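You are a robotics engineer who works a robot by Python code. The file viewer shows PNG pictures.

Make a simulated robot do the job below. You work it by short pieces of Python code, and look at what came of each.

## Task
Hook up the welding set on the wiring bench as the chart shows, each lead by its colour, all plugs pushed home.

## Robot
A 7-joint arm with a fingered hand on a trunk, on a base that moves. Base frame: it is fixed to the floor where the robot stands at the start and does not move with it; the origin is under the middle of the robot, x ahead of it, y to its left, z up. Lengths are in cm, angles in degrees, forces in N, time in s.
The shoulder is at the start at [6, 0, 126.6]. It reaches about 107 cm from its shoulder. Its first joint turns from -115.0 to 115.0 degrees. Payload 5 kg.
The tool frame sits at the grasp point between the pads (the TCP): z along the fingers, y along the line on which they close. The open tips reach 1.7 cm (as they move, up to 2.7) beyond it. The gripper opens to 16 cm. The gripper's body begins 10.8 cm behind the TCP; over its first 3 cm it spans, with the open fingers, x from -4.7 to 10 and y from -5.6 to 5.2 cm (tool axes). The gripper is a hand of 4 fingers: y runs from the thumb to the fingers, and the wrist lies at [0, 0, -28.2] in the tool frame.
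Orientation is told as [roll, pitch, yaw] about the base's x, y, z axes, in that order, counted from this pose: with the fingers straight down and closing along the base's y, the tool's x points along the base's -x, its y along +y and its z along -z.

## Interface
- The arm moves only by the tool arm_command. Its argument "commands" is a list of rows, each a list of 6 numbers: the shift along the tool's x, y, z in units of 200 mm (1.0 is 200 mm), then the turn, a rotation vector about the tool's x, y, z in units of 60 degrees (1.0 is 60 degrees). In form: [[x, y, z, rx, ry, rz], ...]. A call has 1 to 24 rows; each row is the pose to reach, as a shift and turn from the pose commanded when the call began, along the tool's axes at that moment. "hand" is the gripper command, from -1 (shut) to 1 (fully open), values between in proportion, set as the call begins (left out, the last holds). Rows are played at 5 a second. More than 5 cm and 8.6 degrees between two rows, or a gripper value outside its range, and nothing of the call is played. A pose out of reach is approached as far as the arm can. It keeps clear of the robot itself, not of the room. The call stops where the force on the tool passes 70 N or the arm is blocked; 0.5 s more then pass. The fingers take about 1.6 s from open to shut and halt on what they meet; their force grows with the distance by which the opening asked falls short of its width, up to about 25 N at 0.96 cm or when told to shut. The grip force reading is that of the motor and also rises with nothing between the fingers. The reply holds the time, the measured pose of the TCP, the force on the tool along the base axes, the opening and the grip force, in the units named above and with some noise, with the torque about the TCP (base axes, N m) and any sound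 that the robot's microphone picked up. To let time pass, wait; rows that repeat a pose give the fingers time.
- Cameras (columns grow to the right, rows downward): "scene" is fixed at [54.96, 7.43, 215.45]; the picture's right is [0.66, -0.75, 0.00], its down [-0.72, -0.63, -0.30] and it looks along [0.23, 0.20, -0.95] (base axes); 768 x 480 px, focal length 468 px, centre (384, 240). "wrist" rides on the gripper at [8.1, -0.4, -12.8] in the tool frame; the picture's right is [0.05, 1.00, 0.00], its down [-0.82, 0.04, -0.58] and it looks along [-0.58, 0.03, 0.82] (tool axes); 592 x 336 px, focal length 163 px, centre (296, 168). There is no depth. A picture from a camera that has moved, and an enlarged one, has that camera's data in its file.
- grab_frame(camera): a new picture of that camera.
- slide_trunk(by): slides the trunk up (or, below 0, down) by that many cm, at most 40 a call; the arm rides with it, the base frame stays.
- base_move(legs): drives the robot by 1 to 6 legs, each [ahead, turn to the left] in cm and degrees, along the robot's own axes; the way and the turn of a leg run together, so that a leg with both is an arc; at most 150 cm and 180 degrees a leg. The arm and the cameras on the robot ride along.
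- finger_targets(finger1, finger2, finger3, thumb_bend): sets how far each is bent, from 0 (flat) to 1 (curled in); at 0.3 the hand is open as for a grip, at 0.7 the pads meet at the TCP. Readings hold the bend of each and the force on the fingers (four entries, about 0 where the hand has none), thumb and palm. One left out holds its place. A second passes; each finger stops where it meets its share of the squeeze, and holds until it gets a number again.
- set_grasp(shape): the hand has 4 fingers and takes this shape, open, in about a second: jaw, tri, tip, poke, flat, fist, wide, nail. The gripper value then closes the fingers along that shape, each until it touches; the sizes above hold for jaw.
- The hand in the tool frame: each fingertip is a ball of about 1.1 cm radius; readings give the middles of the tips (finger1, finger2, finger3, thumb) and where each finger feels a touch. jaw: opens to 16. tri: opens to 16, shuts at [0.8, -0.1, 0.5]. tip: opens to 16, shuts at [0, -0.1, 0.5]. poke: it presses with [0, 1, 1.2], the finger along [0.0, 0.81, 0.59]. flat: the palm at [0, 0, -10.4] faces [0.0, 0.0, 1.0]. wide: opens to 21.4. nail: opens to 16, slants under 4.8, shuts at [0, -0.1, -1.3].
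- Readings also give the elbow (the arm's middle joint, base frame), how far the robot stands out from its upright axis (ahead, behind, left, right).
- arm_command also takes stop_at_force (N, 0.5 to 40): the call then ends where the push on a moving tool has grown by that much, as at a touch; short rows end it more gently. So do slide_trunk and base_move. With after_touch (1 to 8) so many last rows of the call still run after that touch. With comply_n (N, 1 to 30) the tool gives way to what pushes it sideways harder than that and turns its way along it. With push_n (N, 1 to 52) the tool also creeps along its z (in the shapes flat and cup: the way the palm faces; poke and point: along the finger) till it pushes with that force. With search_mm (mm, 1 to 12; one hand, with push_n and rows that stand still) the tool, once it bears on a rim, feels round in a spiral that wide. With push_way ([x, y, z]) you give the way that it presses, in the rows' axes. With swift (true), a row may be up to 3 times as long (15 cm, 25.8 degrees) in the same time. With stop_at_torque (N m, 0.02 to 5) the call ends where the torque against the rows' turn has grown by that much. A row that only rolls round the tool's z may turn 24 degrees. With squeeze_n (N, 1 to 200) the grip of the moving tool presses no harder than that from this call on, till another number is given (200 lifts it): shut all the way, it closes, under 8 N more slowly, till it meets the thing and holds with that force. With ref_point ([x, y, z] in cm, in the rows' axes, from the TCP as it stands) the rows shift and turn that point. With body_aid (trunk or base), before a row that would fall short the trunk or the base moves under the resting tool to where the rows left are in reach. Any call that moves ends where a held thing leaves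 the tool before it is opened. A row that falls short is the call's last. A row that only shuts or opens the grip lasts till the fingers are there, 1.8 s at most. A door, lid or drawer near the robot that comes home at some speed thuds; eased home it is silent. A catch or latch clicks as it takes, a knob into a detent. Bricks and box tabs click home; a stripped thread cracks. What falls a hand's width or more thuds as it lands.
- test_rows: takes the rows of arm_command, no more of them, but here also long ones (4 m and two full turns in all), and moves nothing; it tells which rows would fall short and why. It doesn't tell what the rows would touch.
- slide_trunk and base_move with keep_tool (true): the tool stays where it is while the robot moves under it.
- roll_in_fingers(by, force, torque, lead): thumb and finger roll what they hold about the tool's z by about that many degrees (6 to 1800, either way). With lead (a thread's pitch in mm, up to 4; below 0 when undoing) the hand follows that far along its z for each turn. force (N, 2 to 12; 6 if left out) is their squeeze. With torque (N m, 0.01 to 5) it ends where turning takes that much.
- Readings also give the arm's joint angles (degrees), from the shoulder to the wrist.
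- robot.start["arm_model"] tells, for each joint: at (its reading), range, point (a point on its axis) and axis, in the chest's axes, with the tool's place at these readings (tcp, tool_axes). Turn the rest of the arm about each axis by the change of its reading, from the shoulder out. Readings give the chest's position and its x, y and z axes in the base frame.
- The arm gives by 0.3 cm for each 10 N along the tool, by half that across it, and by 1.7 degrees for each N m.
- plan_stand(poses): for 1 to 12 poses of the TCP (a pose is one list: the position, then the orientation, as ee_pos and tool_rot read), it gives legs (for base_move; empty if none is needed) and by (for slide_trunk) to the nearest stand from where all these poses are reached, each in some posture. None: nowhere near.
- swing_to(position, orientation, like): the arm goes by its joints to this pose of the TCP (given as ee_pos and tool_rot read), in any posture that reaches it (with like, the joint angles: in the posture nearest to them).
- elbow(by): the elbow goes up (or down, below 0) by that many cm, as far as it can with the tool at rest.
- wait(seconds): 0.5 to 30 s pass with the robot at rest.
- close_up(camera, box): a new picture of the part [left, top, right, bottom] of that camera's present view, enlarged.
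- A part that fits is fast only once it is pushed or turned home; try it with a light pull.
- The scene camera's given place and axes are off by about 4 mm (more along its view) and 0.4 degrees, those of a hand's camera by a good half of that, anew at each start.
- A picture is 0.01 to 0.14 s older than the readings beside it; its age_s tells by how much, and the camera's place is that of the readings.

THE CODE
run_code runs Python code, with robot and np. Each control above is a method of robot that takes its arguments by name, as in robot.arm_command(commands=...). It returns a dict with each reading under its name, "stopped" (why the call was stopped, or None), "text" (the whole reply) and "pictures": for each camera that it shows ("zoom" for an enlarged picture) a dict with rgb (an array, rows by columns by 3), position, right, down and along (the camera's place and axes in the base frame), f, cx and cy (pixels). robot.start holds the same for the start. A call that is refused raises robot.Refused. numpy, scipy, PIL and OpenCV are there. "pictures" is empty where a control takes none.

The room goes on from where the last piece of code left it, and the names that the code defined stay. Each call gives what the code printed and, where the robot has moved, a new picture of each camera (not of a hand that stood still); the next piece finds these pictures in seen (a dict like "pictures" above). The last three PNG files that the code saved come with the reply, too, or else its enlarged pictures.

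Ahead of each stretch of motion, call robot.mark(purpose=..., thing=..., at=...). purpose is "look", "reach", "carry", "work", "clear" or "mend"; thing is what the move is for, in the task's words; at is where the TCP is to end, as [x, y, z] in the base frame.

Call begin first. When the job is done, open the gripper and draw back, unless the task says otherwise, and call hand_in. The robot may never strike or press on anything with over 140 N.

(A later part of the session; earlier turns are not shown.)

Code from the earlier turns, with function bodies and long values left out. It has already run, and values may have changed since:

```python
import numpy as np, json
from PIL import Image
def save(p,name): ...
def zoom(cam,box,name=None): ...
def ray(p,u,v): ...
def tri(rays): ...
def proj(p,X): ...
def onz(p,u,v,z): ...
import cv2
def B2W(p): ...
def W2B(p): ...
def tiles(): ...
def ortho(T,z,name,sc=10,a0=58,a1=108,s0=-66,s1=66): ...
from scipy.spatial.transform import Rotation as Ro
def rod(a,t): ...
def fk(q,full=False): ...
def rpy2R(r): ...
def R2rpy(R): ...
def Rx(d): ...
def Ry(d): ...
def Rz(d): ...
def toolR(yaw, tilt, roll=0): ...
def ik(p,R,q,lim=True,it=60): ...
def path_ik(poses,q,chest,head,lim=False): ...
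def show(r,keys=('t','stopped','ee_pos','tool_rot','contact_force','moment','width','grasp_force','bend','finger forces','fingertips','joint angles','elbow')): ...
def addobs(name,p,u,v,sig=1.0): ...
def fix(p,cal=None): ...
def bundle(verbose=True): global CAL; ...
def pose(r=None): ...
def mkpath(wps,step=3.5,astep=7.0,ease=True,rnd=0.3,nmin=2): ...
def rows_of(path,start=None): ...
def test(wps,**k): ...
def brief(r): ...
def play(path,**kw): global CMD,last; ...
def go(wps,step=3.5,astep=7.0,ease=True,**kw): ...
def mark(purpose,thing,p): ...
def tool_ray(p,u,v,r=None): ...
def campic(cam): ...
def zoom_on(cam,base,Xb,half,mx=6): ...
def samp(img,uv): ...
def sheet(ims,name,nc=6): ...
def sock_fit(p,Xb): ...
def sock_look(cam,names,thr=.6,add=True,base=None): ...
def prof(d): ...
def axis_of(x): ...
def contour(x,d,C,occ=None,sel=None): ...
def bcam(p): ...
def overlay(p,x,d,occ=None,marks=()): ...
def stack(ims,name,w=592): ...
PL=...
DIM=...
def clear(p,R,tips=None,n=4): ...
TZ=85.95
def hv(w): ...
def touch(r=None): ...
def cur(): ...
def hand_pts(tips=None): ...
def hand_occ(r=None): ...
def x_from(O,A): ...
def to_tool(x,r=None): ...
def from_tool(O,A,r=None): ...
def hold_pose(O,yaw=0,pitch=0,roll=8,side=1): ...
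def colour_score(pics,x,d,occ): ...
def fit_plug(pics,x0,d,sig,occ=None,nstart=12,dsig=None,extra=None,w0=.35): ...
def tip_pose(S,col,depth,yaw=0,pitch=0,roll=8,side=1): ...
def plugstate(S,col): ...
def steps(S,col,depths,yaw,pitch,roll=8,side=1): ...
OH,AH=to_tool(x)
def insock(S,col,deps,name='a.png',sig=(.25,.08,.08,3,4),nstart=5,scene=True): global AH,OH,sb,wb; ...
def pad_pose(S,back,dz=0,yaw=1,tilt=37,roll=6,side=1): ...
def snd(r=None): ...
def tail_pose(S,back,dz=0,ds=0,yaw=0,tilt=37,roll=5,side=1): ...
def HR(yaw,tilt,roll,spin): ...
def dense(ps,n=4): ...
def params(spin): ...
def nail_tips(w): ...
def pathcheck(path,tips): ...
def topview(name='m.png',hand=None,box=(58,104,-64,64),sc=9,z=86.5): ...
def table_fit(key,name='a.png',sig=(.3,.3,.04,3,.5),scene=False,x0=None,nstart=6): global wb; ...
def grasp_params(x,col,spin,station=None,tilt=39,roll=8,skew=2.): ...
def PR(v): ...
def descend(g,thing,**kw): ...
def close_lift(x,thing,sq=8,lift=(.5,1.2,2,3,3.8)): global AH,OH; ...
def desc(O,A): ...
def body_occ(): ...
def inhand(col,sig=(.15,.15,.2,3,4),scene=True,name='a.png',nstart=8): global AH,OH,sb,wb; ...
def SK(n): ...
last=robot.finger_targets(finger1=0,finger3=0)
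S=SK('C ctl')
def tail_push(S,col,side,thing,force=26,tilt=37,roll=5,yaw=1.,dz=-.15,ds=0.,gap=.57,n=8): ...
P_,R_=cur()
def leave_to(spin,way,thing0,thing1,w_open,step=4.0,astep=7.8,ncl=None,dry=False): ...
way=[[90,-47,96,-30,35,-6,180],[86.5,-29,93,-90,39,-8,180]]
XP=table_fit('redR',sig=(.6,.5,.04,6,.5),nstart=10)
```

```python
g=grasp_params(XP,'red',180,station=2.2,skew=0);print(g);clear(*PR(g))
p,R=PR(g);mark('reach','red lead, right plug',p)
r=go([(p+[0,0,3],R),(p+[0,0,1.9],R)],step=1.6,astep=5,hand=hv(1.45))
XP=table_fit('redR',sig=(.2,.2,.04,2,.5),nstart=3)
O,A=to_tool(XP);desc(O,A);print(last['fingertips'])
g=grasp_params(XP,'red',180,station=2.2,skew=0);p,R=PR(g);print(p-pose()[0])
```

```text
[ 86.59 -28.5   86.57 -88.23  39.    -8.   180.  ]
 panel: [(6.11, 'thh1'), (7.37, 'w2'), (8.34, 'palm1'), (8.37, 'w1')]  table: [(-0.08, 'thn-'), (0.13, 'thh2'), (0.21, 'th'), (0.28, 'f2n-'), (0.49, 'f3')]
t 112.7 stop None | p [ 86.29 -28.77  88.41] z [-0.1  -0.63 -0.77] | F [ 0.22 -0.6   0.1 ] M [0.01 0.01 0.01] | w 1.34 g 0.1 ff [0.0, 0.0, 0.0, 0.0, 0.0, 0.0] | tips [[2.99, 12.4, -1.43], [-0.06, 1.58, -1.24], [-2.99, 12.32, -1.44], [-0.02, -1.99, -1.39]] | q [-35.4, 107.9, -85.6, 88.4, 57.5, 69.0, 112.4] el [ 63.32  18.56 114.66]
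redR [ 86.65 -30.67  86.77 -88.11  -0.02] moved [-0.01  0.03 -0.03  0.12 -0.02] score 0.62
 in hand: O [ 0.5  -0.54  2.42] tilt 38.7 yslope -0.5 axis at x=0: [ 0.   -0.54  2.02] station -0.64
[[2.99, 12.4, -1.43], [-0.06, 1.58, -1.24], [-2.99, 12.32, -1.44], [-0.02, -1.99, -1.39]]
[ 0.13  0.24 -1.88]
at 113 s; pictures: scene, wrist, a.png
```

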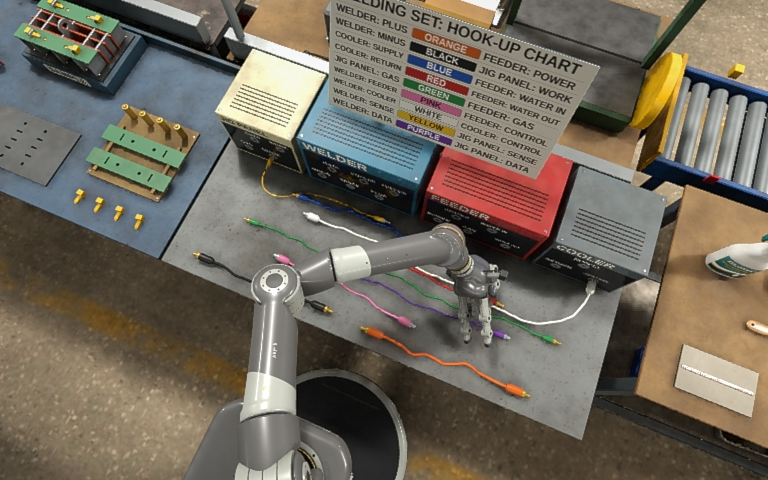

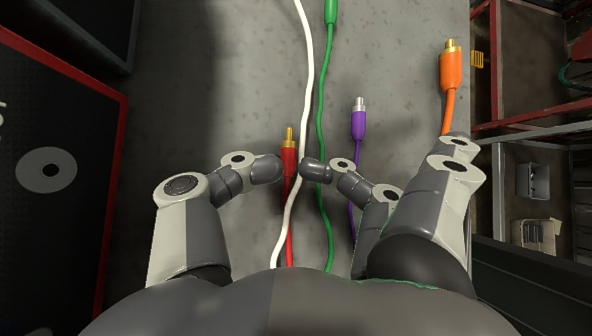

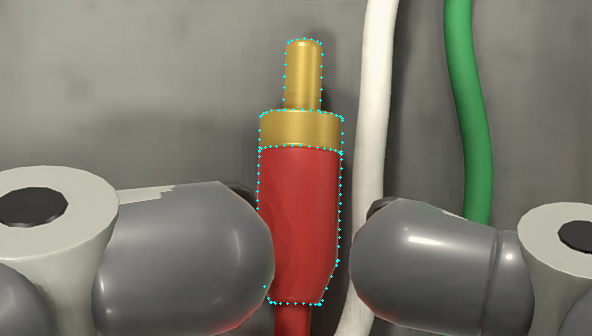

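```python
def close_lift(x,thing,sq=14,lift=(.5,1.2,2,3,3.8)):
    global OH,AH
    OH,AH=to_tool(x)
    r=play([cur()],hand=-1,squeeze_n=sq);print(snd())
    P_,R_=cur();mark('carry',thing,P_+[0,0,lift[-1]])
    return play([(P_+[0,0,z],R_) for z in lift])
r=go([(p+[.03,0,1.2],R),(p+[.03,0,-.5],R)],step=.35,ease=False,stop_at_force=3.5);print(snd());print(' above plan by',pose()[0]-p)
wb=campic('wrist');save(zoom_on('wrist',wb,g[:3],3),'b.png')
r=close_lift(XP,'red lead, right plug');print(snd())
x=inhand('red',sig=(.25,.25,.2,3,3))
```

```text
t 114.7 stop stopped in row 7: the force on the tool changed by as much as was asked; the commanded pose now lies on the row's line, as far along as the tool got | p [ 86.57 -28.38  86.5 ] z [-0.09 -0.64 -0.77] | F [-0.35 -0.41  1.5 ] M [ 0.01 -0.    0.05] | w 1.47 g 0.1 ff [0.0, 0.0, 0.1, 0.1, 1.4, 0.0] | tips [[2.99, 12.4, -1.43], [0.02, 1.8, -1.21], [-3.0, 12.56, -1.47], [-0.02, -1.99, -1.39]] | q [-35.7, 109.5, -84.8, 87.3, 58.7, 67.6, 114.2] el [ 62.92  18.82 113.53]
['touch: [-, -, -, [-0.82, -2.14, -0.16]]', "stopped in row 7: the force on the tool changed by as much as was asked; the commanded pose now lies on the row's line, as far along as the tool got"]
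 above plan by [ 0.15  0.14 -0.03]
t 115.8 stop None | p [ 86.55 -28.36  86.55] z [-0.09 -0.64 -0.77] | F [-0.25  0.19  2.5 ] M [ 0.01  0.13 -0.06] | w 0.76 g 8.8 ff [0.1, 5.4, 0.8, 0.1, 5.4, 0.1] | tips [[2.99, 11.73, -0.82], [0.01, 1.57, -1.07], [-3.05, 11.62, -0.83], [-0.04, -1.75, -1.33]] | q [-35.7, 109.4, -84.8, 87.4, 58.6, 67.7, 114.2] el [ 63.04  18.77 113.46]
['mean force: [-0.21, -0.27, 2.17]', 'touch: [-, [0.3, 0.73, -0.2], [-3.59, 11.45, -0.06], [-0.13, -0.79, -0.39]]']
t 117.4 stop None | p [ 86.47 -28.44  90.39] z [-0.09 -0.64 -0.77] | F [-0.03 -0.41 -0.6 ] M [-0.01 -0.01 -0.02] | w 0.64 g 13.7 ff [0.1, 11.3, 0.0, 0.0, 11.6, 0.0] | tips [[3.02, 9.59, 0.37], [-0.08, 1.36, -1.11], [-3.01, 9.41, 0.49], [-0.04, -1.75, -1.22]] | q [-36.2, 105.8, -85.9, 90.0, 56.2, 68.6, 111.3] el [ 63.56  19.46 115.92]
['touch: [-, [0.18, 0.73, -0.15], -, [-0.19, -0.81, -0.19]]']
plug [ 86.72 -30.81  90.89 -88.7    4.11] score 0.59
 in hand: O [ 2.17 -0.1   1.11] tilt 35.4 yslope 1.1 axis at x=0: [ 0.   -0.15 -0.43] station -2.66
at 117 s; pictures: scene, wrist, b.png, a.png
```

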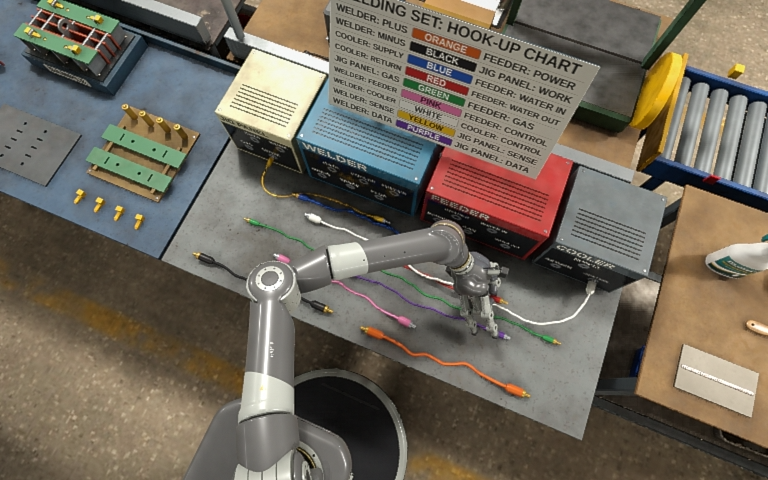

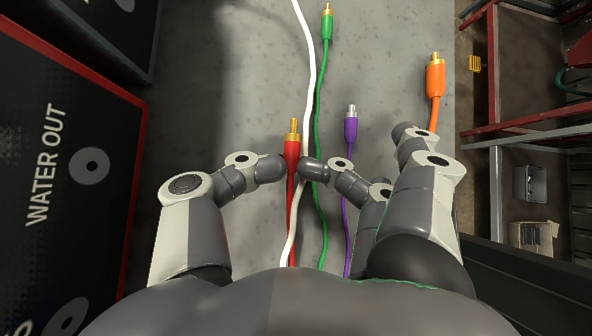

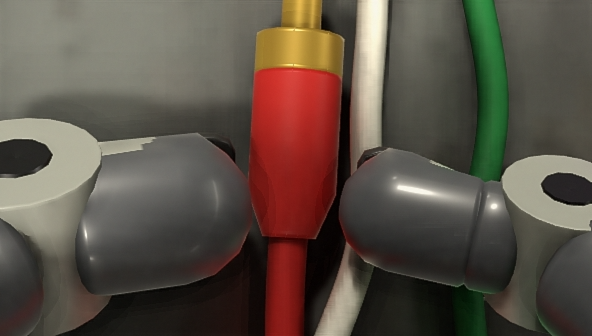

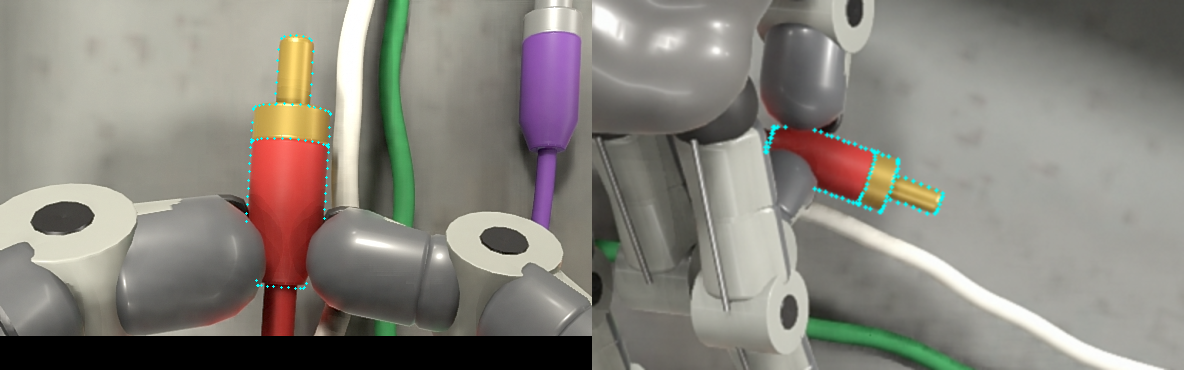

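```python
FLAT=[[3,12.6,-1.65],[0,1.4,-1.1],[-3,12.6,-1.65],[0,-1.8,-1.35]]
def carry(sock,col,side,thing,via,roll=8,yaw=2.5,step=2.6,astep=7,stand=-1.3,flat=True,others=(),**kw):
    global last,S
    S=SK(sock);w=tip_pose(S,col,stand,yaw*side,0,roll,side)
    wps=[hold_pose(v[:3],v[3],0,roll,side) for v in via]+[w];path=mkpath(wps,step,astep);pathcheck(path,FLAT)
    mark('carry',thing,w[0])
    if flat:last=robot.finger_targets(finger1=0,finger3=0)
    r=play(path,**kw);print(snd())
    x=inhand(col);sock_look('wrist',[sock]+list(others),base=wb);bundle(False);S=SK(sock);print(S);plugstate(S,col);return r
r=carry('C ret','red',-1,'red lead, right plug',[[91,-37,92,-50],[96,-41,91.3,-10]],others=['F wout','C sup'])
```

```text
rows 15 | panel 2.78 (f1,row 14) | table 4.00 (thn-,row 0)
t 122.1 stop None | p [ 96.82 -41.07  90.74] z [ 0.58 -0.13 -0.81] | F [ 0.06  0.51 -0.8 ] M [-0.02  0.05 -0.02] | w 12.42 g 11.4 ff [0.0, 11.7, 0.0, 0.0, 11.7, 0.1] | tips [[3.03, 11.9, -1.04], [-0.02, 1.43, -1.25], [-3.09, 11.89, -1.01], [-0.04, -1.75, -1.22]] | q [-3.7, 94.7, -77.5, 82.4, 107.5, 78.3, -25.1] el [ 69.58  -0.8  122.5 ]
['touch: [-, [0.13, 0.61, -0.18], -, [-0.18, -0.91, -0.2]]']
plug [ 99.33 -41.15  90.82  -4.12   2.32] score 0.48
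 in hand: O [2.09 0.04 1.4 ] tilt 33.6 yslope 3.2 axis at x=0: [ 0.   -0.1   0.01] station -2.51
wrist C ret d [0.05 0.03] R 1.423 inl 1.00 ok
wrist F wout d [0.06 0.03] R 1.442 inl 0.94 ok
wrist C sup d [0.05 0.04] R 1.416 inl 1.00 ok
rms 0.34 {'scene': array([-0.12,  0.15, -0.34, -0.12, -0.02,  0.17]), 'wrist': array([ 0.31, -0.18, -0.12, -0.31, -0.04,  0.01])} []
[101.81 -41.13  90.95]
 tip-socket [-0.98 -0.13 -0.07] yaw,pitch [-4.12  2.32]
at 122 s; pictures: scene, wrist, a.png
```

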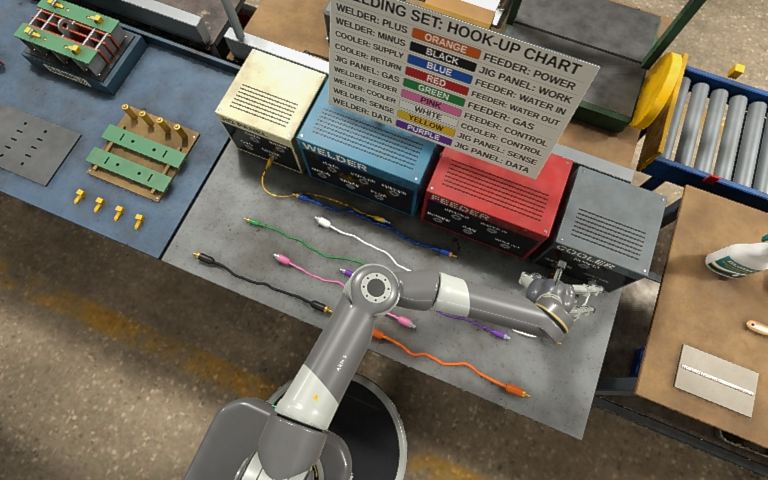

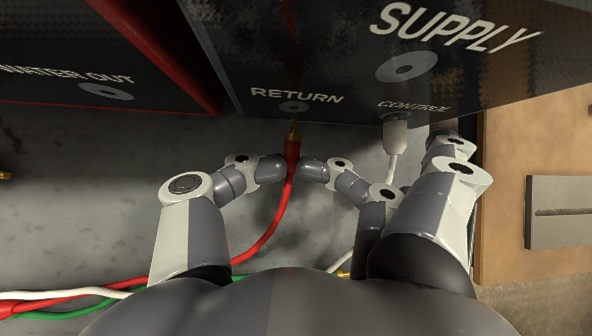

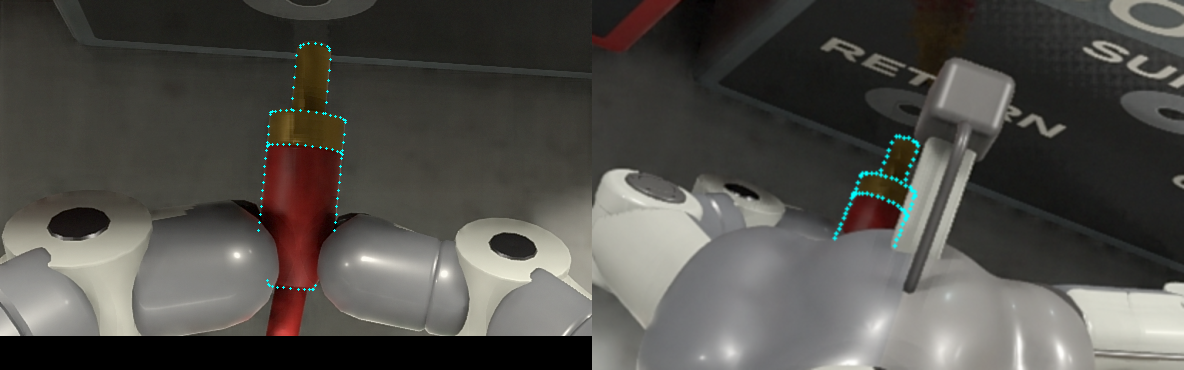

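```python
def insert(col,side,thing,roll=8,yaw=3,extra=.3):
    Lp=DIM[col][0];d0=plugstate(S,col)[0];end=Lp*.62+extra
    deps=[x_ for x_ in (-1.2,-.8,-.5,-.25,0,.2,.4,.6,.8,1.0,1.2) if d0+.1<x_<end-.1]+[end,end]
    path=steps(S,col,deps,yaw*side,0,roll,side);mark('work',thing,path[-1][0]);clear(*path[-1],n=2)
    r=play(path,stop_at_force=7);print(snd());plugstate(S,col)
    x=insock(S,col,[0,Lp*.62],sig=(.15,.08,.08,3,3),nstart=4);return r
r=insert('red',-1,'red lead, right plug',yaw=4)
```

```text
tip-socket [-0.98 -0.13 -0.07] yaw,pitch [-4.12  2.32]
 panel: [(-0.25, 'f1'), (0.14, 'camR')]  table: [(4.42, 'thn-'), (4.65, 'f2n-'), (4.67, 'thh2')]
t 125.2 stop stopped in row 11: the force on the tool changed by as much as was asked; the commanded pose now lies on the row's line, as far along as the tool got | p [ 98.67 -41.06  90.9 ] z [ 0.55 -0.12 -0.83] | F [-1.3   0.22 -0.3 ] M [ 0.01 -0.03 -0.01] | w 12.42 g 11.9 ff [0.1, 12.2, 0.0, 0.1, 12.3, 0.0] | tips [[3.03, 11.9, -1.04], [-0.02, 1.43, -1.25], [-3.09, 11.89, -1.01], [-0.04, -1.75, -1.22]] | q [-2.6, 94.5, -78.4, 77.2, 103.7, 76.3, -19.3] el [ 69.56  -1.62 122.71]
['touch: [-, [-0.15, 0.59, -0.2], -, [-0.08, -0.93, -0.2]]', "stopped in row 11: the force on the tool changed by as much as was asked; the commanded pose now lies on the row's line, as far along as the tool got"]
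 tip-socket [ 0.86 -0.12 -0.07] yaw,pitch [-4.15  0.01]
gap 0.71 score 0.57 [(np.float64(1.49), np.float64(0.33)), (np.float64(0.71), np.float64(0.57))]
 tip-socket [0.79 0.08 0.13] yaw,pitch [-1.9   3.37]
 in hand: O [ 2.1  -0.09  1.24] tilt 30.0 yslope 1.5 axis at x=0: [ 0.   -0.15  0.03] station -2.42
at 125 s; pictures: scene, wrist, a.png
```

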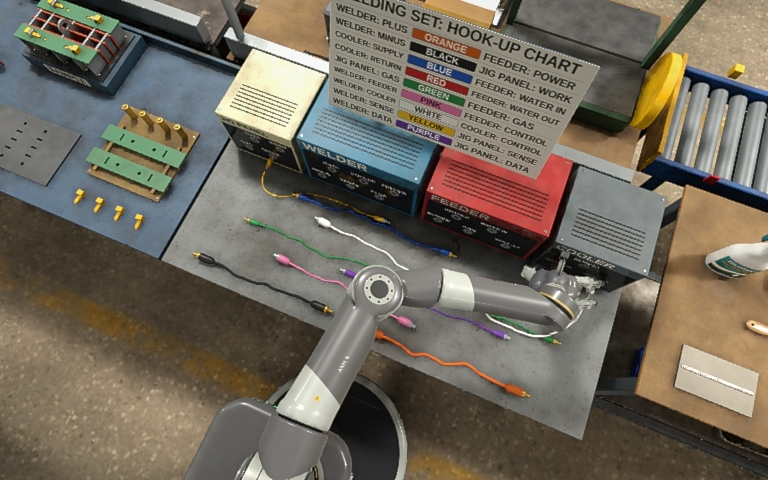

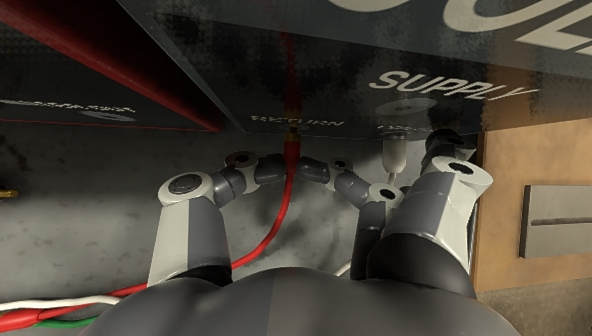

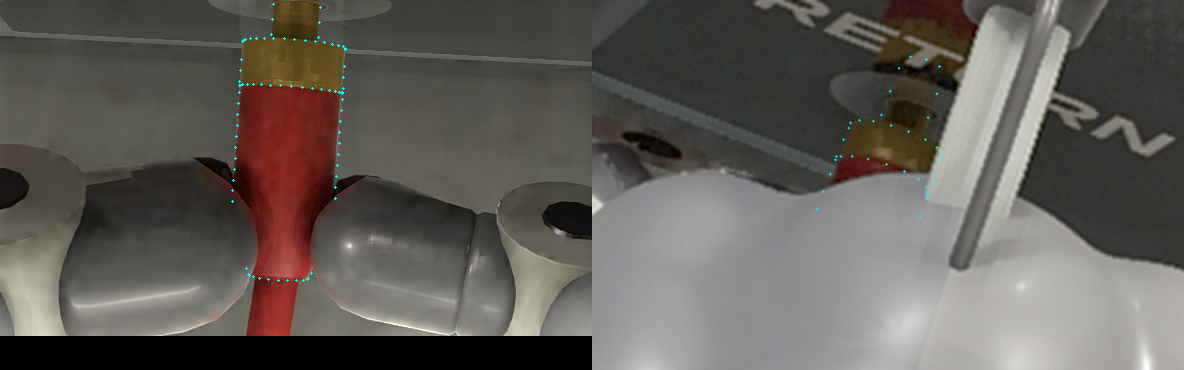

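```python
r=tail_push(S,'red',-1,'red lead, right plug',force=28,roll=14,gap=.68,n=13)
x=insock(S,'red',[.9,1.5],sig=(.15,.03,.03,2,3),nstart=4)
```

```text
t 126.5 stop None | p [ 96.81 -41.58  89.8 ] z [ 0.6  -0.2  -0.78] | F [-0.41 -0.6  -0.4 ] M [ 0.02 -0.01  0.02] | w 2.23 g 0.1 ff [0.0, 0.1, 0.1, 0.0, 0.0, 0.1] | tips [[3.03, 12.21, -1.16], [0.01, 2.19, -1.25], [-3.08, 12.39, -1.37], [-0.06, -2.49, -1.35]] | q [-6.3, 96.2, -76.7, 85.0, 114.0, 72.4, -28.7] el [ 70.02   0.9  121.61]
 off by [-0.06  0.07  0.04]
t 131.8 stop None | p [ 98.36 -41.78  89.74] z [ 0.59 -0.21 -0.78] | F [-26.03   3.45   0.6 ] M [-0.02 -0.34  0.18] | w 0.61 g 5.1 ff [0.1, 0.0, 0.0, 0.1, 5.0, 0.0] | tips [[3.05, 11.6, -0.82], [-0.03, 1.03, -1.35], [-3.04, 11.6, -0.8], [0.04, -1.61, -1.57]] | q [-5.1, 96.1, -76.5, 81.4, 113.5, 69.5, -25.8] el [ 69.63   0.05 121.56]
['mean force: [-26.78, -5.8, 0.01]', 'touch: [-, -, -, [0.7, -0.75, -0.88]]', 'heard: snap']
gap 0.04 score 0.42 [(np.float64(0.69), np.float64(0.34)), (np.float64(0.04), np.float64(0.42))]
 tip-socket [1.46 0.04 0.04] yaw,pitch [1.86 1.82]
 in hand: O [ 3.52 -0.39  0.96] tilt 34.2 yslope -2.4 axis at x=0: [-0.   -0.21 -1.44] station -4.26
at 132 s; pictures: scene, wrist, a.png
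```

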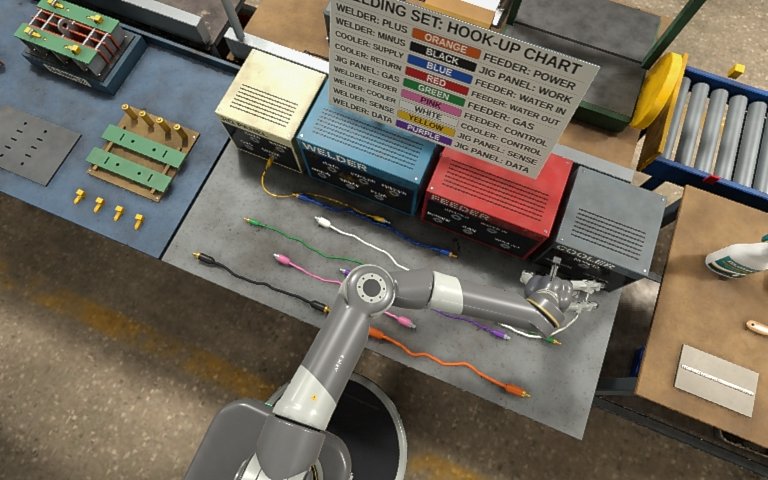

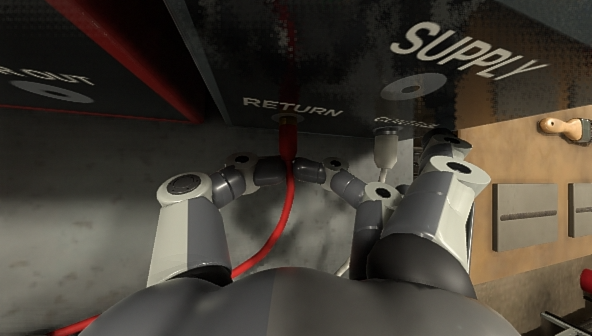

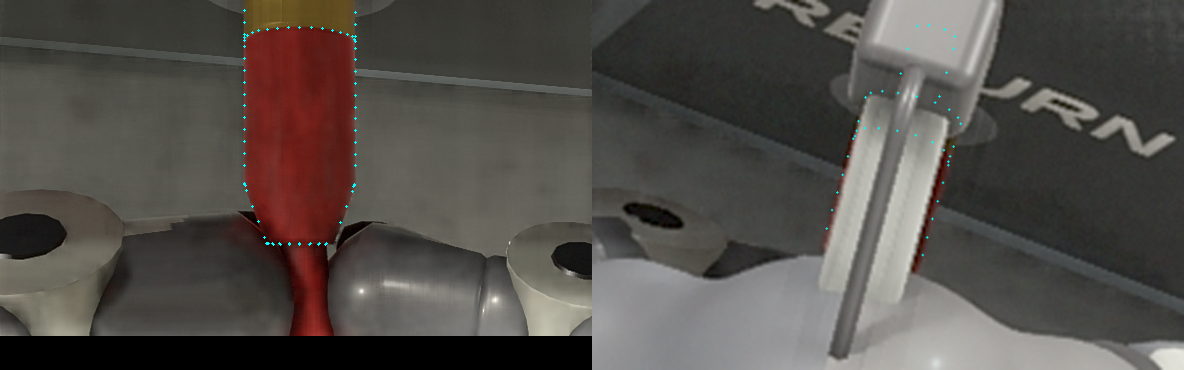

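```python
way=[[90,-34,96.5,30,35,-8,180],[85.5,-17.5,94,85,39,-8,180]]
leave_to(180,way,'','',2.6,dry=True)
r=leave_to(180,way,'red lead, right plug','red lead, left plug',2.6)
def wristmap(name,box,z=86.7,sc=22,hand=None,p=None):
    wb=p or campic('wrist');a0,a1,s0,s1=box;T=[wb]
    if p is None:
        for (x,y) in[(x,y) for x in(98,296) for y in(30,140)]:T.append(robot.close_up(camera='wrist',box=[x,y,x+198,y+112])['pictures']['zoom'])
    im=ortho([fix(p) for p in T],z,name,sc=sc,a0=a0,a1=a1,s0=s0,s1=s1).copy()
    for a in range(int(np.ceil(a0/5))*5,int(a1)+1,5):
        for s_ in range(int(np.ceil(s0/5))*5,int(s1)+1,5):cv2.drawMarker(im,(int((s1-s_)*sc),int((a1-a)*sc)),(255,255,0),0,5)
    for W in (hand or []):
        for k,(c,r_) in W.items():
            h=c[2]-r_-TZ
            if h<6:cv2.circle(im,(int((s1-c[1])*sc),int((a1-c[0])*sc)),max(2,int(r_*sc)),(255,0,0) if h<1 else (255,160,0) if h<2.5 else (0,255,255),1,cv2.LINE_AA)
    Image.fromarray(im).save(name)
wristmap('a.png',(75,101,-35,0))
```

```text
rows 13 | panel 1.85 (f1,row 7) | table 5.71 (thh2,row 0)
14 rows: every row is in reach
fingertips at the last pose, as now bent (base frame): [[97.5, 15.0, 98.5], [88.2, 10.1, 95.4], [99.2, 10.7, 94.7], [85.7, 9.3, 95.2]]
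 rows 13 | panel 1.85 (f1,row 7) | table 5.71 (thh2,row 0)
t 133.1 stop None | p [ 94.47 -38.24  94.25] z [ 0.61 -0.02 -0.79] | F [-0.13 -0.06  0.  ] M [0.02 0.03 0.  ] | w 2.66 g 0.0 ff [0.1, 0.1, 0.0, 0.0, 0.0, 0.1] | tips [[3.03, 12.51, -1.53], [-0.02, 2.31, -1.22], [-2.99, 12.36, -1.35], [-0.06, -2.62, -1.39]] | q [-5.0, 90.3, -77.0, 90.0, 102.8, 89.9, -48.2] el [ 69.89   0.56 125.24]
t 135.7 stop None | p [ 85.64 -17.27  93.64] z [ 0.16  0.62 -0.76] | F [ 0.22  0.03 -0.2 ] M [-0.02  0.02  0.01] | w 2.66 g 0.0 ff [0.0, 0.0, 0.0, 0.1, 0.0, 0.0] | tips [[3.03, 12.51, -1.53], [-0.02, 2.31, -1.22], [-3.0, 12.41, -1.5], [-0.06, -2.62, -1.39]] | q [-0.9, 76.4, -57.9, 85.8, 49.4, 118.7, -118.4] el [ 69.03  -2.12 133.66]
at 136 s; pictures: scene, wrist, a.png
```

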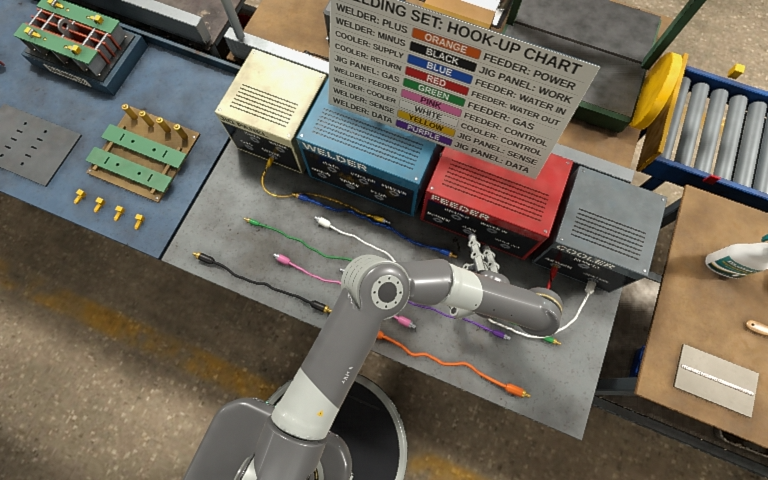

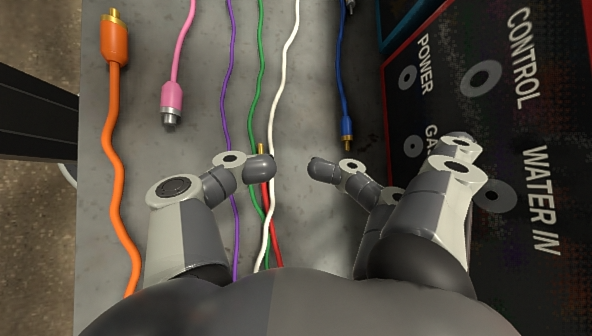

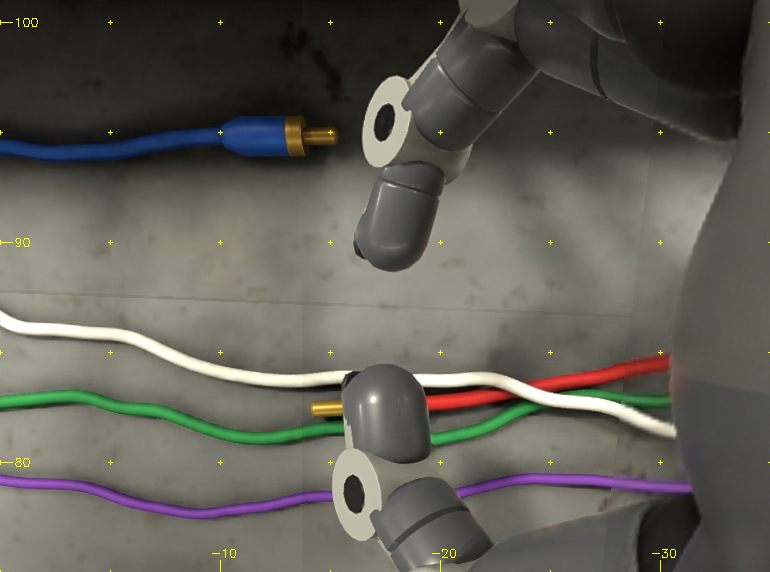

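```python
PL['redL']=[82.45,-15.65,90]
x0=np.array([82.45,-15.65,86.8,90,0]);g=grasp_params(x0,'red',180,station=2.2,skew=0);p,R=PR(g)
mark('reach','red lead, left plug',p)
r=go([(p+[0,0,2.2],R)],step=1.8,astep=5,hand=hv(1.45))
XP=table_fit('redL',sig=(.3,.3,.15,4,2),nstart=8)
g=grasp_params(XP,'red',180,station=2.2,skew=0);p,R=PR(g);print(p-pose()[0]);W=clear(p,R)
```

```text
t 137.1 stop None | p [ 82.62 -17.88  88.98] z [ 0.11  0.63 -0.77] | F [-0.19 -0.25 -0.7 ] M [0.   0.01 0.  ] | w 1.38 g 0.0 ff [0.0, 0.1, 0.0, 0.0, 0.0, 0.1] | tips [[3.03, 12.51, -1.53], [0.01, 1.69, -1.24], [-3.01, 12.18, -1.18], [-0.01, -2.04, -1.35]] | q [1.3, 79.9, -55.2, 85.4, 49.0, 116.3, -124.2] el [ 69.26  -3.53 131.01]
redL [ 82.62 -15.67  86.79  93.12   0.47] moved [ 0.17 -0.02 -0.01  3.12  0.47] score 0.61
[ 0.26  0.08 -2.45]
 panel: [(5.36, 'f3'), (5.85, 'f1'), (7.33, 'f32'), (8.11, 'f12')]  table: [(-0.01, 'thn-'), (0.19, 'f2n-'), (0.2, 'thh2'), (0.21, 'f3'), (0.28, 'th')]
at 137 s; pictures: scene, wrist, a.png
```

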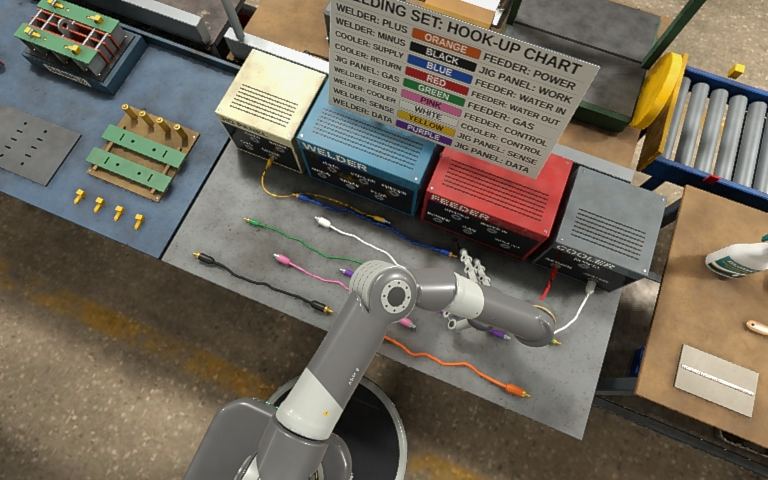

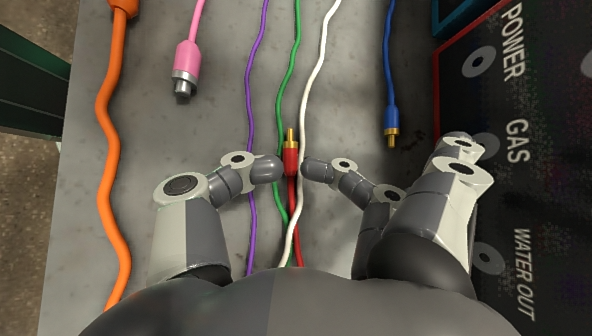

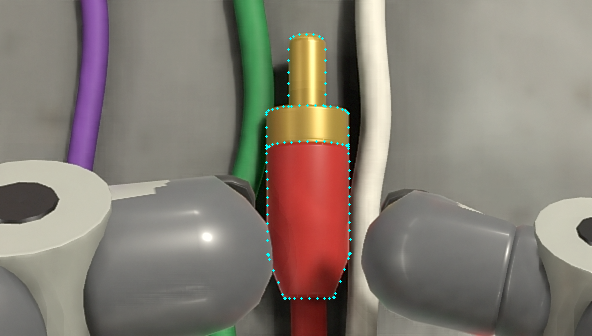

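```python
def down_close(XP,col,spin,thing,w=None,sq=14,look=True,lift=(.5,1.2,2,3,3.8),dp=(0,0,0),**gk):
    g=grasp_params(XP,col,spin,**gk);p,R=PR(g);p=p+dp;mark('reach',thing,p);kw={} if w is None else dict(hand=hv(w))
    h=pose()[0][2]-p[2];wps=[(p+[0,0,max(1.5,min(h-.6,2.5))],R),(p+[0,0,1.0],R)]
    r=go(wps,step=1.5,astep=5,**kw)
    if r['stopped']:return r
    r=go([(p+[0,0,-.5],R)],step=.35,ease=False,stop_at_force=3.5);print(snd());e=pose()[0]-p;print(' above plan by',e)
    if look:save(zoom_on('wrist',campic('wrist'),g[:3],3),'b.png')
    if e[2]>.75 or np.linalg.norm(e[:2])>.45:print('NOT CLOSING');return r
    r=close_lift(XP,thing,sq,lift);print(snd());inhand(col,sig=(.25,.25,.2,3,3));return r
r=down_close(XP,'red',180,'red lead, left plug',w=1.25,station=2.2,skew=0)
```

```text
t 138.0 stop None | p [ 82.58 -17.76  87.38] z [ 0.08  0.63 -0.77] | F [-0.19 -1.2   0.2 ] M [0.03 0.04 0.01] | w 1.26 g 0.1 ff [0.1, 0.1, 0.0, 0.0, 0.0, 0.0] | tips [[3.03, 12.51, -1.53], [0.04, 1.59, -1.2], [-3.01, 12.18, -1.18], [0.03, -1.88, -1.41]] | q [2.0, 81.5, -54.2, 82.5, 48.7, 115.3, -124.6] el [ 69.63  -3.89 129.96]
t 139.1 stop stopped in row 3: the force on the tool changed by as much as was asked; the commanded pose now lies on the row's line, as far along as the tool got | p [ 82.92 -17.82  86.98] z [ 0.08  0.63 -0.77] | F [-0.31 -0.95  1.1 ] M [-0.06  0.07 -0.01] | w 1.22 g 0.1 ff [0.1, 0.1, 0.0, 0.1, 0.2, 0.0] | tips [[3.01, 12.5, -1.43], [0.04, 1.59, -1.2], [-3.01, 12.18, -1.18], [-0.01, -1.77, -1.39]] | q [2.3, 82.0, -54.0, 81.9, 49.2, 114.8, -124.2] el [ 69.79  -4.36 129.88]
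["stopped in row 3: the force on the tool changed by as much as was asked; the commanded pose now lies on the row's line, as far along as the tool got"]
 above plan by [ 0.03 -0.02  0.45]
t 140.6 stop None | p [ 83.   -17.87  87.12] z [ 0.08  0.63 -0.77] | F [-0.13 -0.06  3.3 ] M [-0.05 -0.22 -0.08] | w 0.66 g 14.0 ff [0.0, 0.8, 2.0, 0.1, 11.4, 0.0] | tips [[3.04, 10.25, 0.18], [-0.03, 1.35, -1.13], [-3.0, 10.72, -0.19], [-0.01, -1.6, -1.37]] | q [2.4, 81.8, -53.9, 82.1, 49.2, 114.8, -124.4] el [ 69.59  -4.   129.81]
['mean force: [-0.16, -0.48, 2.78]', 'touch: [-, [-0.47, 0.71, -0.24], [-3.62, 10.72, 0.42], [-0.73, -0.93, -0.06]]']
t 142.1 stop stopped in row 5: the held thing left the tool; the commanded pose is now the measured one | p [ 82.8  -17.79  89.93] z [ 0.08  0.63 -0.77] | F [ 0.38  1.14 -0.4 ] M [-0.    0.02  0.01] | w 0.0 g 12.9 ff [0.0, 0.1, 0.0, 0.0, 0.1, 0.0] | tips [[3.03, 12.42, -1.42], [-0.01, 0.83, -1.26], [-3.0, 12.32, -1.42], [-0.01, -1.15, -1.31]] | q [2.0, 78.1, -53.8, 84.1, 46.2, 115.1, -124.0] el [ 69.29  -3.89 132.55]
['stopped in row 5: the held thing left the tool; the commanded pose is now the measured one']
plug [ 82.36 -15.69  89.54  93.35  -1.31] score 0.26
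 in hand: O [ 1.43 -0.39  1.59] tilt 40.0 yslope -0.7 axis at x=0: [ 0.   -0.37  0.38] station -1.87
at 142 s; pictures: scene, wrist, b.png, a.png
```

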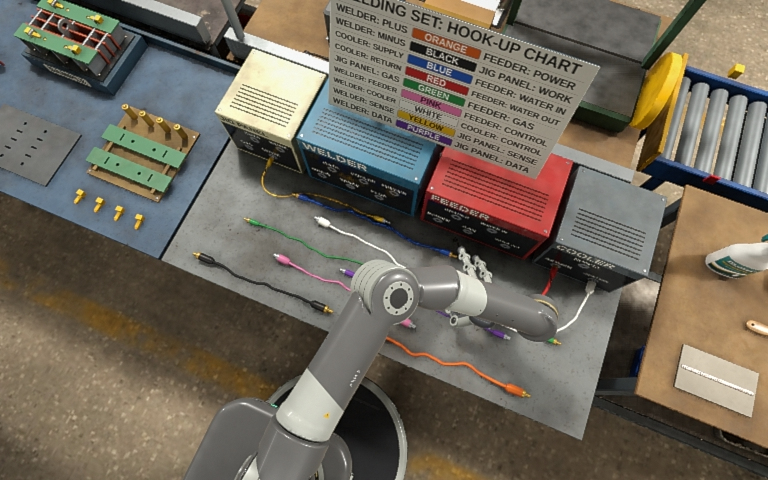

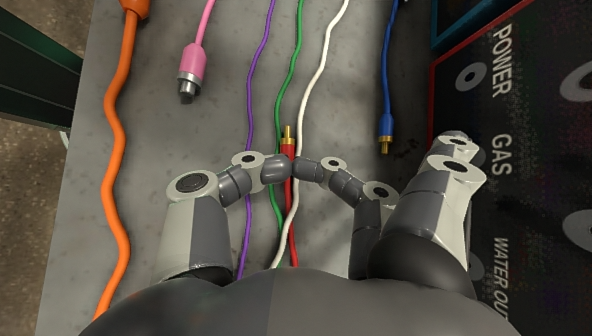

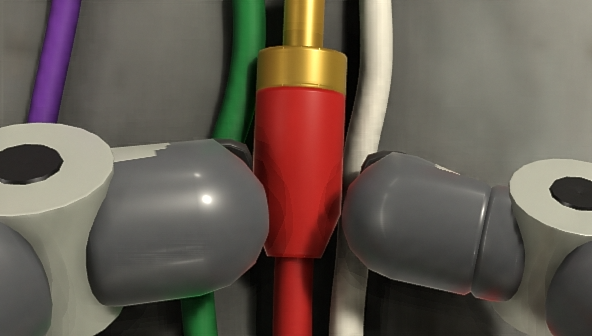

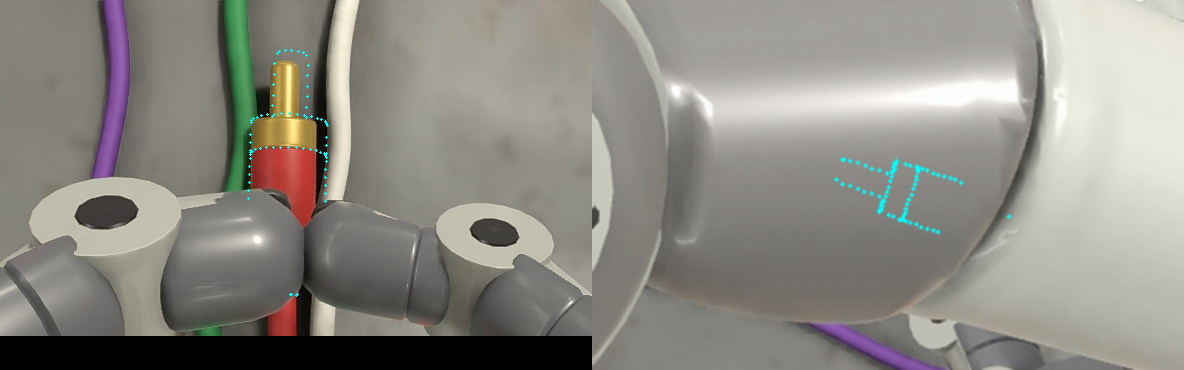

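```python
mark('mend','red lead, left plug',p)
P_,R_=cur();r=play([(P_+[0,0,-.4],R_),(P_+[0,0,-.9],R_),(P_+[0,0,-1.2],R_)],hand=hv(1.4))
XP=table_fit('redL',sig=(.3,.3,.1,4,2),nstart=6)
g=grasp_params(XP,'red',180,station=2.05,skew=0,roll=9);p,R=PR(g);print(p-pose()[0]);W=clear(p,R)
r=go([(p+[0,0,1.2],R),(p+[0,0,-.6],R)],step=.35,ease=False,stop_at_force=9);print(snd());print(' above plan by',pose()[0]-p)
save(zoom_on('wrist',campic('wrist'),g[:3],3),'b.png')
```

```text
t 143.2 stop None | p [ 82.92 -17.71  88.58] z [ 0.08  0.63 -0.77] | F [-0.19  0.06 -0.6 ] M [0.02 0.   0.02] | w 1.35 g 0.0 ff [0.0, 0.0, 0.1, 0.0, 0.0, 0.1] | tips [[3.07, 12.52, -1.5], [-0.01, 1.66, -1.19], [-2.98, 12.51, -1.49], [0.04, -1.9, -1.39]] | q [2.4, 79.4, -53.2, 83.2, 47.3, 114.3, -123.7] el [ 69.22  -3.97 131.82]
redL [ 82.58 -15.07  86.77  95.03   1.77] moved [-0.03  0.6  -0.03  1.91  1.77] score 0.60
[-0.01  0.66 -2.05]
 panel: [(4.98, 'f3'), (5.97, 'f1'), (7.22, 'f32'), (8.21, 'f12')]  table: [(0.06, 'thn-'), (0.15, 'f2n-'), (0.2, 'thh2'), (0.33, 'th'), (0.7, 'f2')]
t 145.5 stop stopped in row 9: the force on the tool changed by as much as was asked; the commanded pose now lies on the row's line, as far along as the tool got | p [ 82.96 -17.14  87.06] z [ 0.06  0.64 -0.77] | F [-0.95 -0.95  4.7 ] M [-0.03  0.09  0.02] | w 1.45 g 0.0 ff [0.0, 0.1, 0.1, 0.1, 0.0, 0.0] | tips [[3.07, 12.52, -1.5], [-0.03, 1.79, -1.25], [-2.98, 12.51, -1.49], [0.02, -1.89, -1.46]] | q [2.4, 81.3, -52.3, 81.9, 48.5, 113.6, -125.2] el [ 69.58  -3.81 130.62]
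["stopped in row 9: the force on the tool changed by as much as was asked; the commanded pose now lies on the row's line, as far along as the tool got"]
 above plan by [ 0.04 -0.09  0.53]
at 146 s; pictures: scene, wrist, a.png, b.png
```

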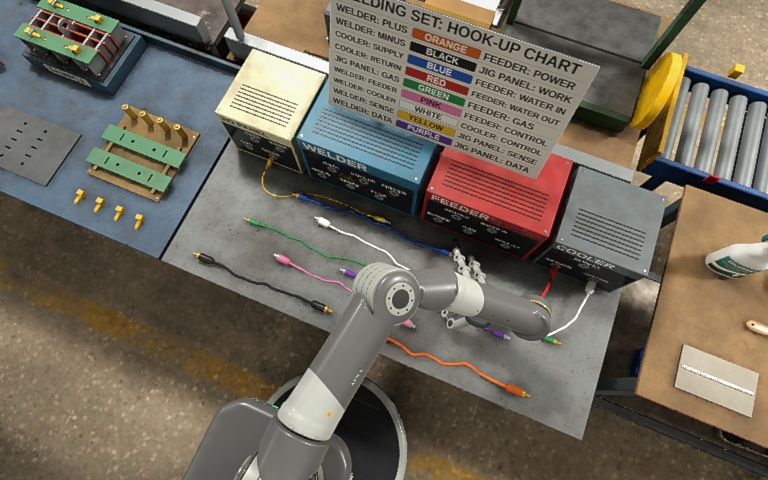

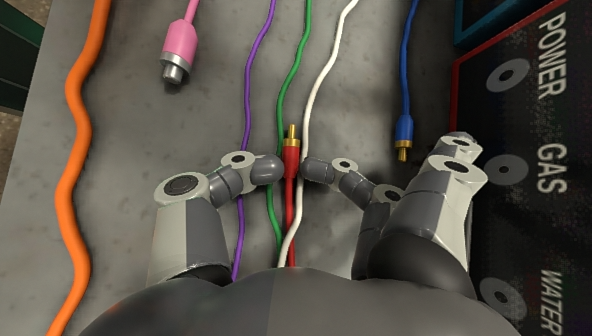

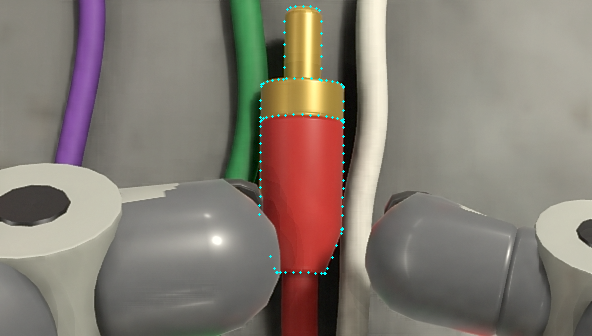

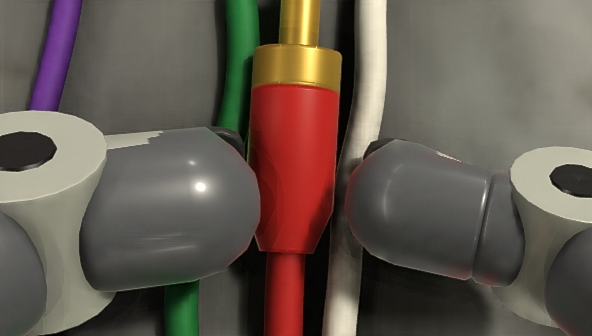

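```python
P_,R_=pose();A=axis_of(XP)*[1,1,0];q=P_+.45*A+[-.12,0,.3]
r=play([(P_+[0,0,.3],R_),(q,R_)])
r=play([cur()],hand=-1,squeeze_n=2);print(snd())
P_,R_=cur();r=play([(P_+[0,0,-z],R_) for z in(.2,.4,.55,.55)]);print(snd())
r=play([cur()],hand=-1,squeeze_n=8);print(snd())
save(zoom_on('wrist',campic('wrist'),g[:3],3),'b.png')
```

```text
t 146.4 stop None | p [ 82.81 -16.66  87.5 ] z [ 0.07  0.64 -0.77] | F [-0.09 -0.28  0.9 ] M [-0.01 -0.01  0.  ] | w 1.39 g 0.1 ff [0.1, 0.0, 0.0, 0.1, 0.0, 0.1] | tips [[3.07, 12.52, -1.5], [-0.03, 1.79, -1.25], [-2.98, 12.51, -1.49], [0.0, -2.05, -1.18]] | q [1.9, 80.5, -52.2, 83.0, 48.4, 113.3, -125.4] el [ 69.84  -3.75 131.  ]
t 147.5 stop None | p [ 82.81 -16.66  87.51] z [ 0.07  0.64 -0.77] | F [-0.16  0.16 -0.4 ] M [-0.02 -0.    0.01] | w 0.66 g 2.2 ff [0.0, 1.6, 0.0, 0.0, 1.1, 0.1] | tips [[2.99, 12.06, -1.12], [0.03, 1.27, -1.16], [-2.91, 11.94, -1.09], [-0.02, -1.65, -1.42]] | q [2.0, 80.5, -52.2, 83.0, 48.3, 113.4, -125.4] el [ 69.84  -3.75 131.  ]
['mean force: [-0.01, -0.09, 0.71]', 'touch: [-, [-0.56, 0.58, -0.17], -, [-0.78, -0.85, -0.13]]']
t 148.5 stop None | p [ 82.83 -16.55  86.99] z [ 0.07  0.64 -0.77] | F [-2.38  1.73  9.1 ] M [-0.06  0.14 -0.05] | w 0.79 g 2.1 ff [0.0, 3.0, 0.0, 0.0, 3.1, 0.0] | tips [[3.09, 11.57, -0.69], [0.03, 1.36, -1.05], [-3.0, 11.64, -0.82], [-0.02, -1.65, -1.42]] | q [2.1, 81.0, -52.0, 82.5, 48.7, 113.1, -125.1] el [ 69.54  -4.05 130.33]
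['touch: [-, [-0.44, 0.68, -0.15], -, [-0.58, -0.77, -0.25]]']
t 149.2 stop None | p [ 82.82 -16.55  86.98] z [ 0.07  0.64 -0.77] | F [-0.86  1.55  8.  ] M [-0.03  0.05 -0.07] | w 0.8 g 8.0 ff [0.0, 6.9, 0.7, 0.1, 7.1, 0.0] | tips [[3.04, 10.75, -0.19], [0.02, 1.52, -1.14], [-3.02, 10.8, -0.35], [-0.03, -1.65, -1.47]] | q [2.1, 81.0, -52.0, 82.7, 48.7, 113.1, -125.1] el [ 69.54  -4.05 130.33]
['mean force: [-2.04, 1.33, 8.25]', 'touch: [-, [-0.46, 0.66, -0.19], [-3.61, 10.66, 0.47], [-0.53, -0.8, -0.3]]']
at 149 s; pictures: scene, wrist, b.png
```

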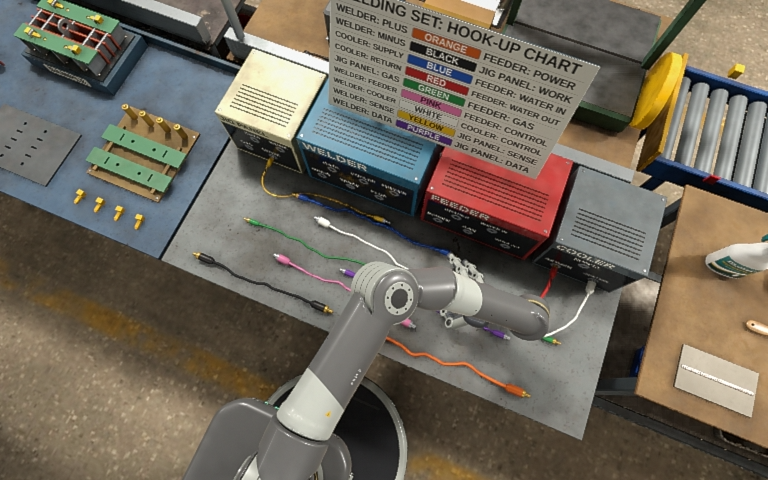

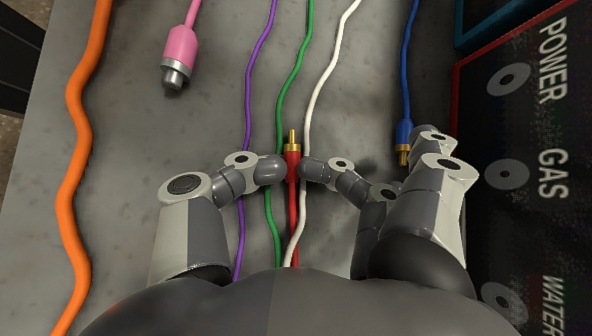

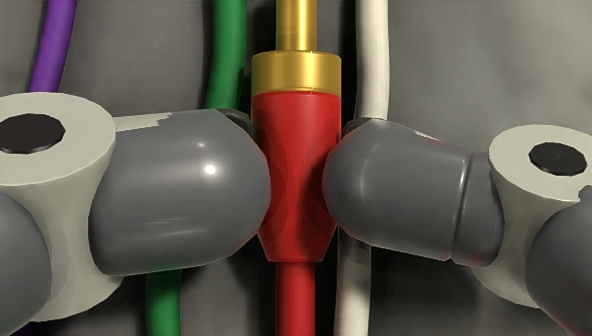

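```python
OH,AH=to_tool(XP);P_,R_=cur();mark('carry','red lead, left plug',P_+[0,0,4])
r=play([(P_+[0,0,z],R_) for z in(.3,.7,1.2,1.9,2.6,3.4,4)]);print(snd())
x=inhand('red',sig=(.25,.25,.25,3,5),scene=False,nstart=10)
```

```text
t 151.0 stop None | p [ 82.54 -16.65  90.74] z [ 0.07  0.63 -0.77] | F [ 0.48 -0.47  0.1 ] M [ 0.01 -0.    0.  ] | w 0.63 g 3.9 ff [0.0, 2.9, 0.1, 0.1, 3.1, 0.1] | tips [[3.0, 10.76, -0.24], [0.05, 1.32, -1.11], [-2.98, 10.64, -0.13], [0.05, -1.8, -1.39]] | q [1.0, 76.7, -53.3, 85.7, 45.3, 114.7, -125.8] el [ 69.22  -3.36 133.28]
['touch: [-, [-0.37, 0.64, -0.22], -, [-0.47, -0.94, -0.29]]']
plug [ 82.4  -15.23  90.64  96.66  11.48] score 0.58
 in hand: O [ 1.05 -0.03  0.97] tilt 27.1 yslope 0.1 axis at x=0: [ 0.   -0.03  0.43] station -1.18
at 151 s; pictures: scene, wrist, a.png
```

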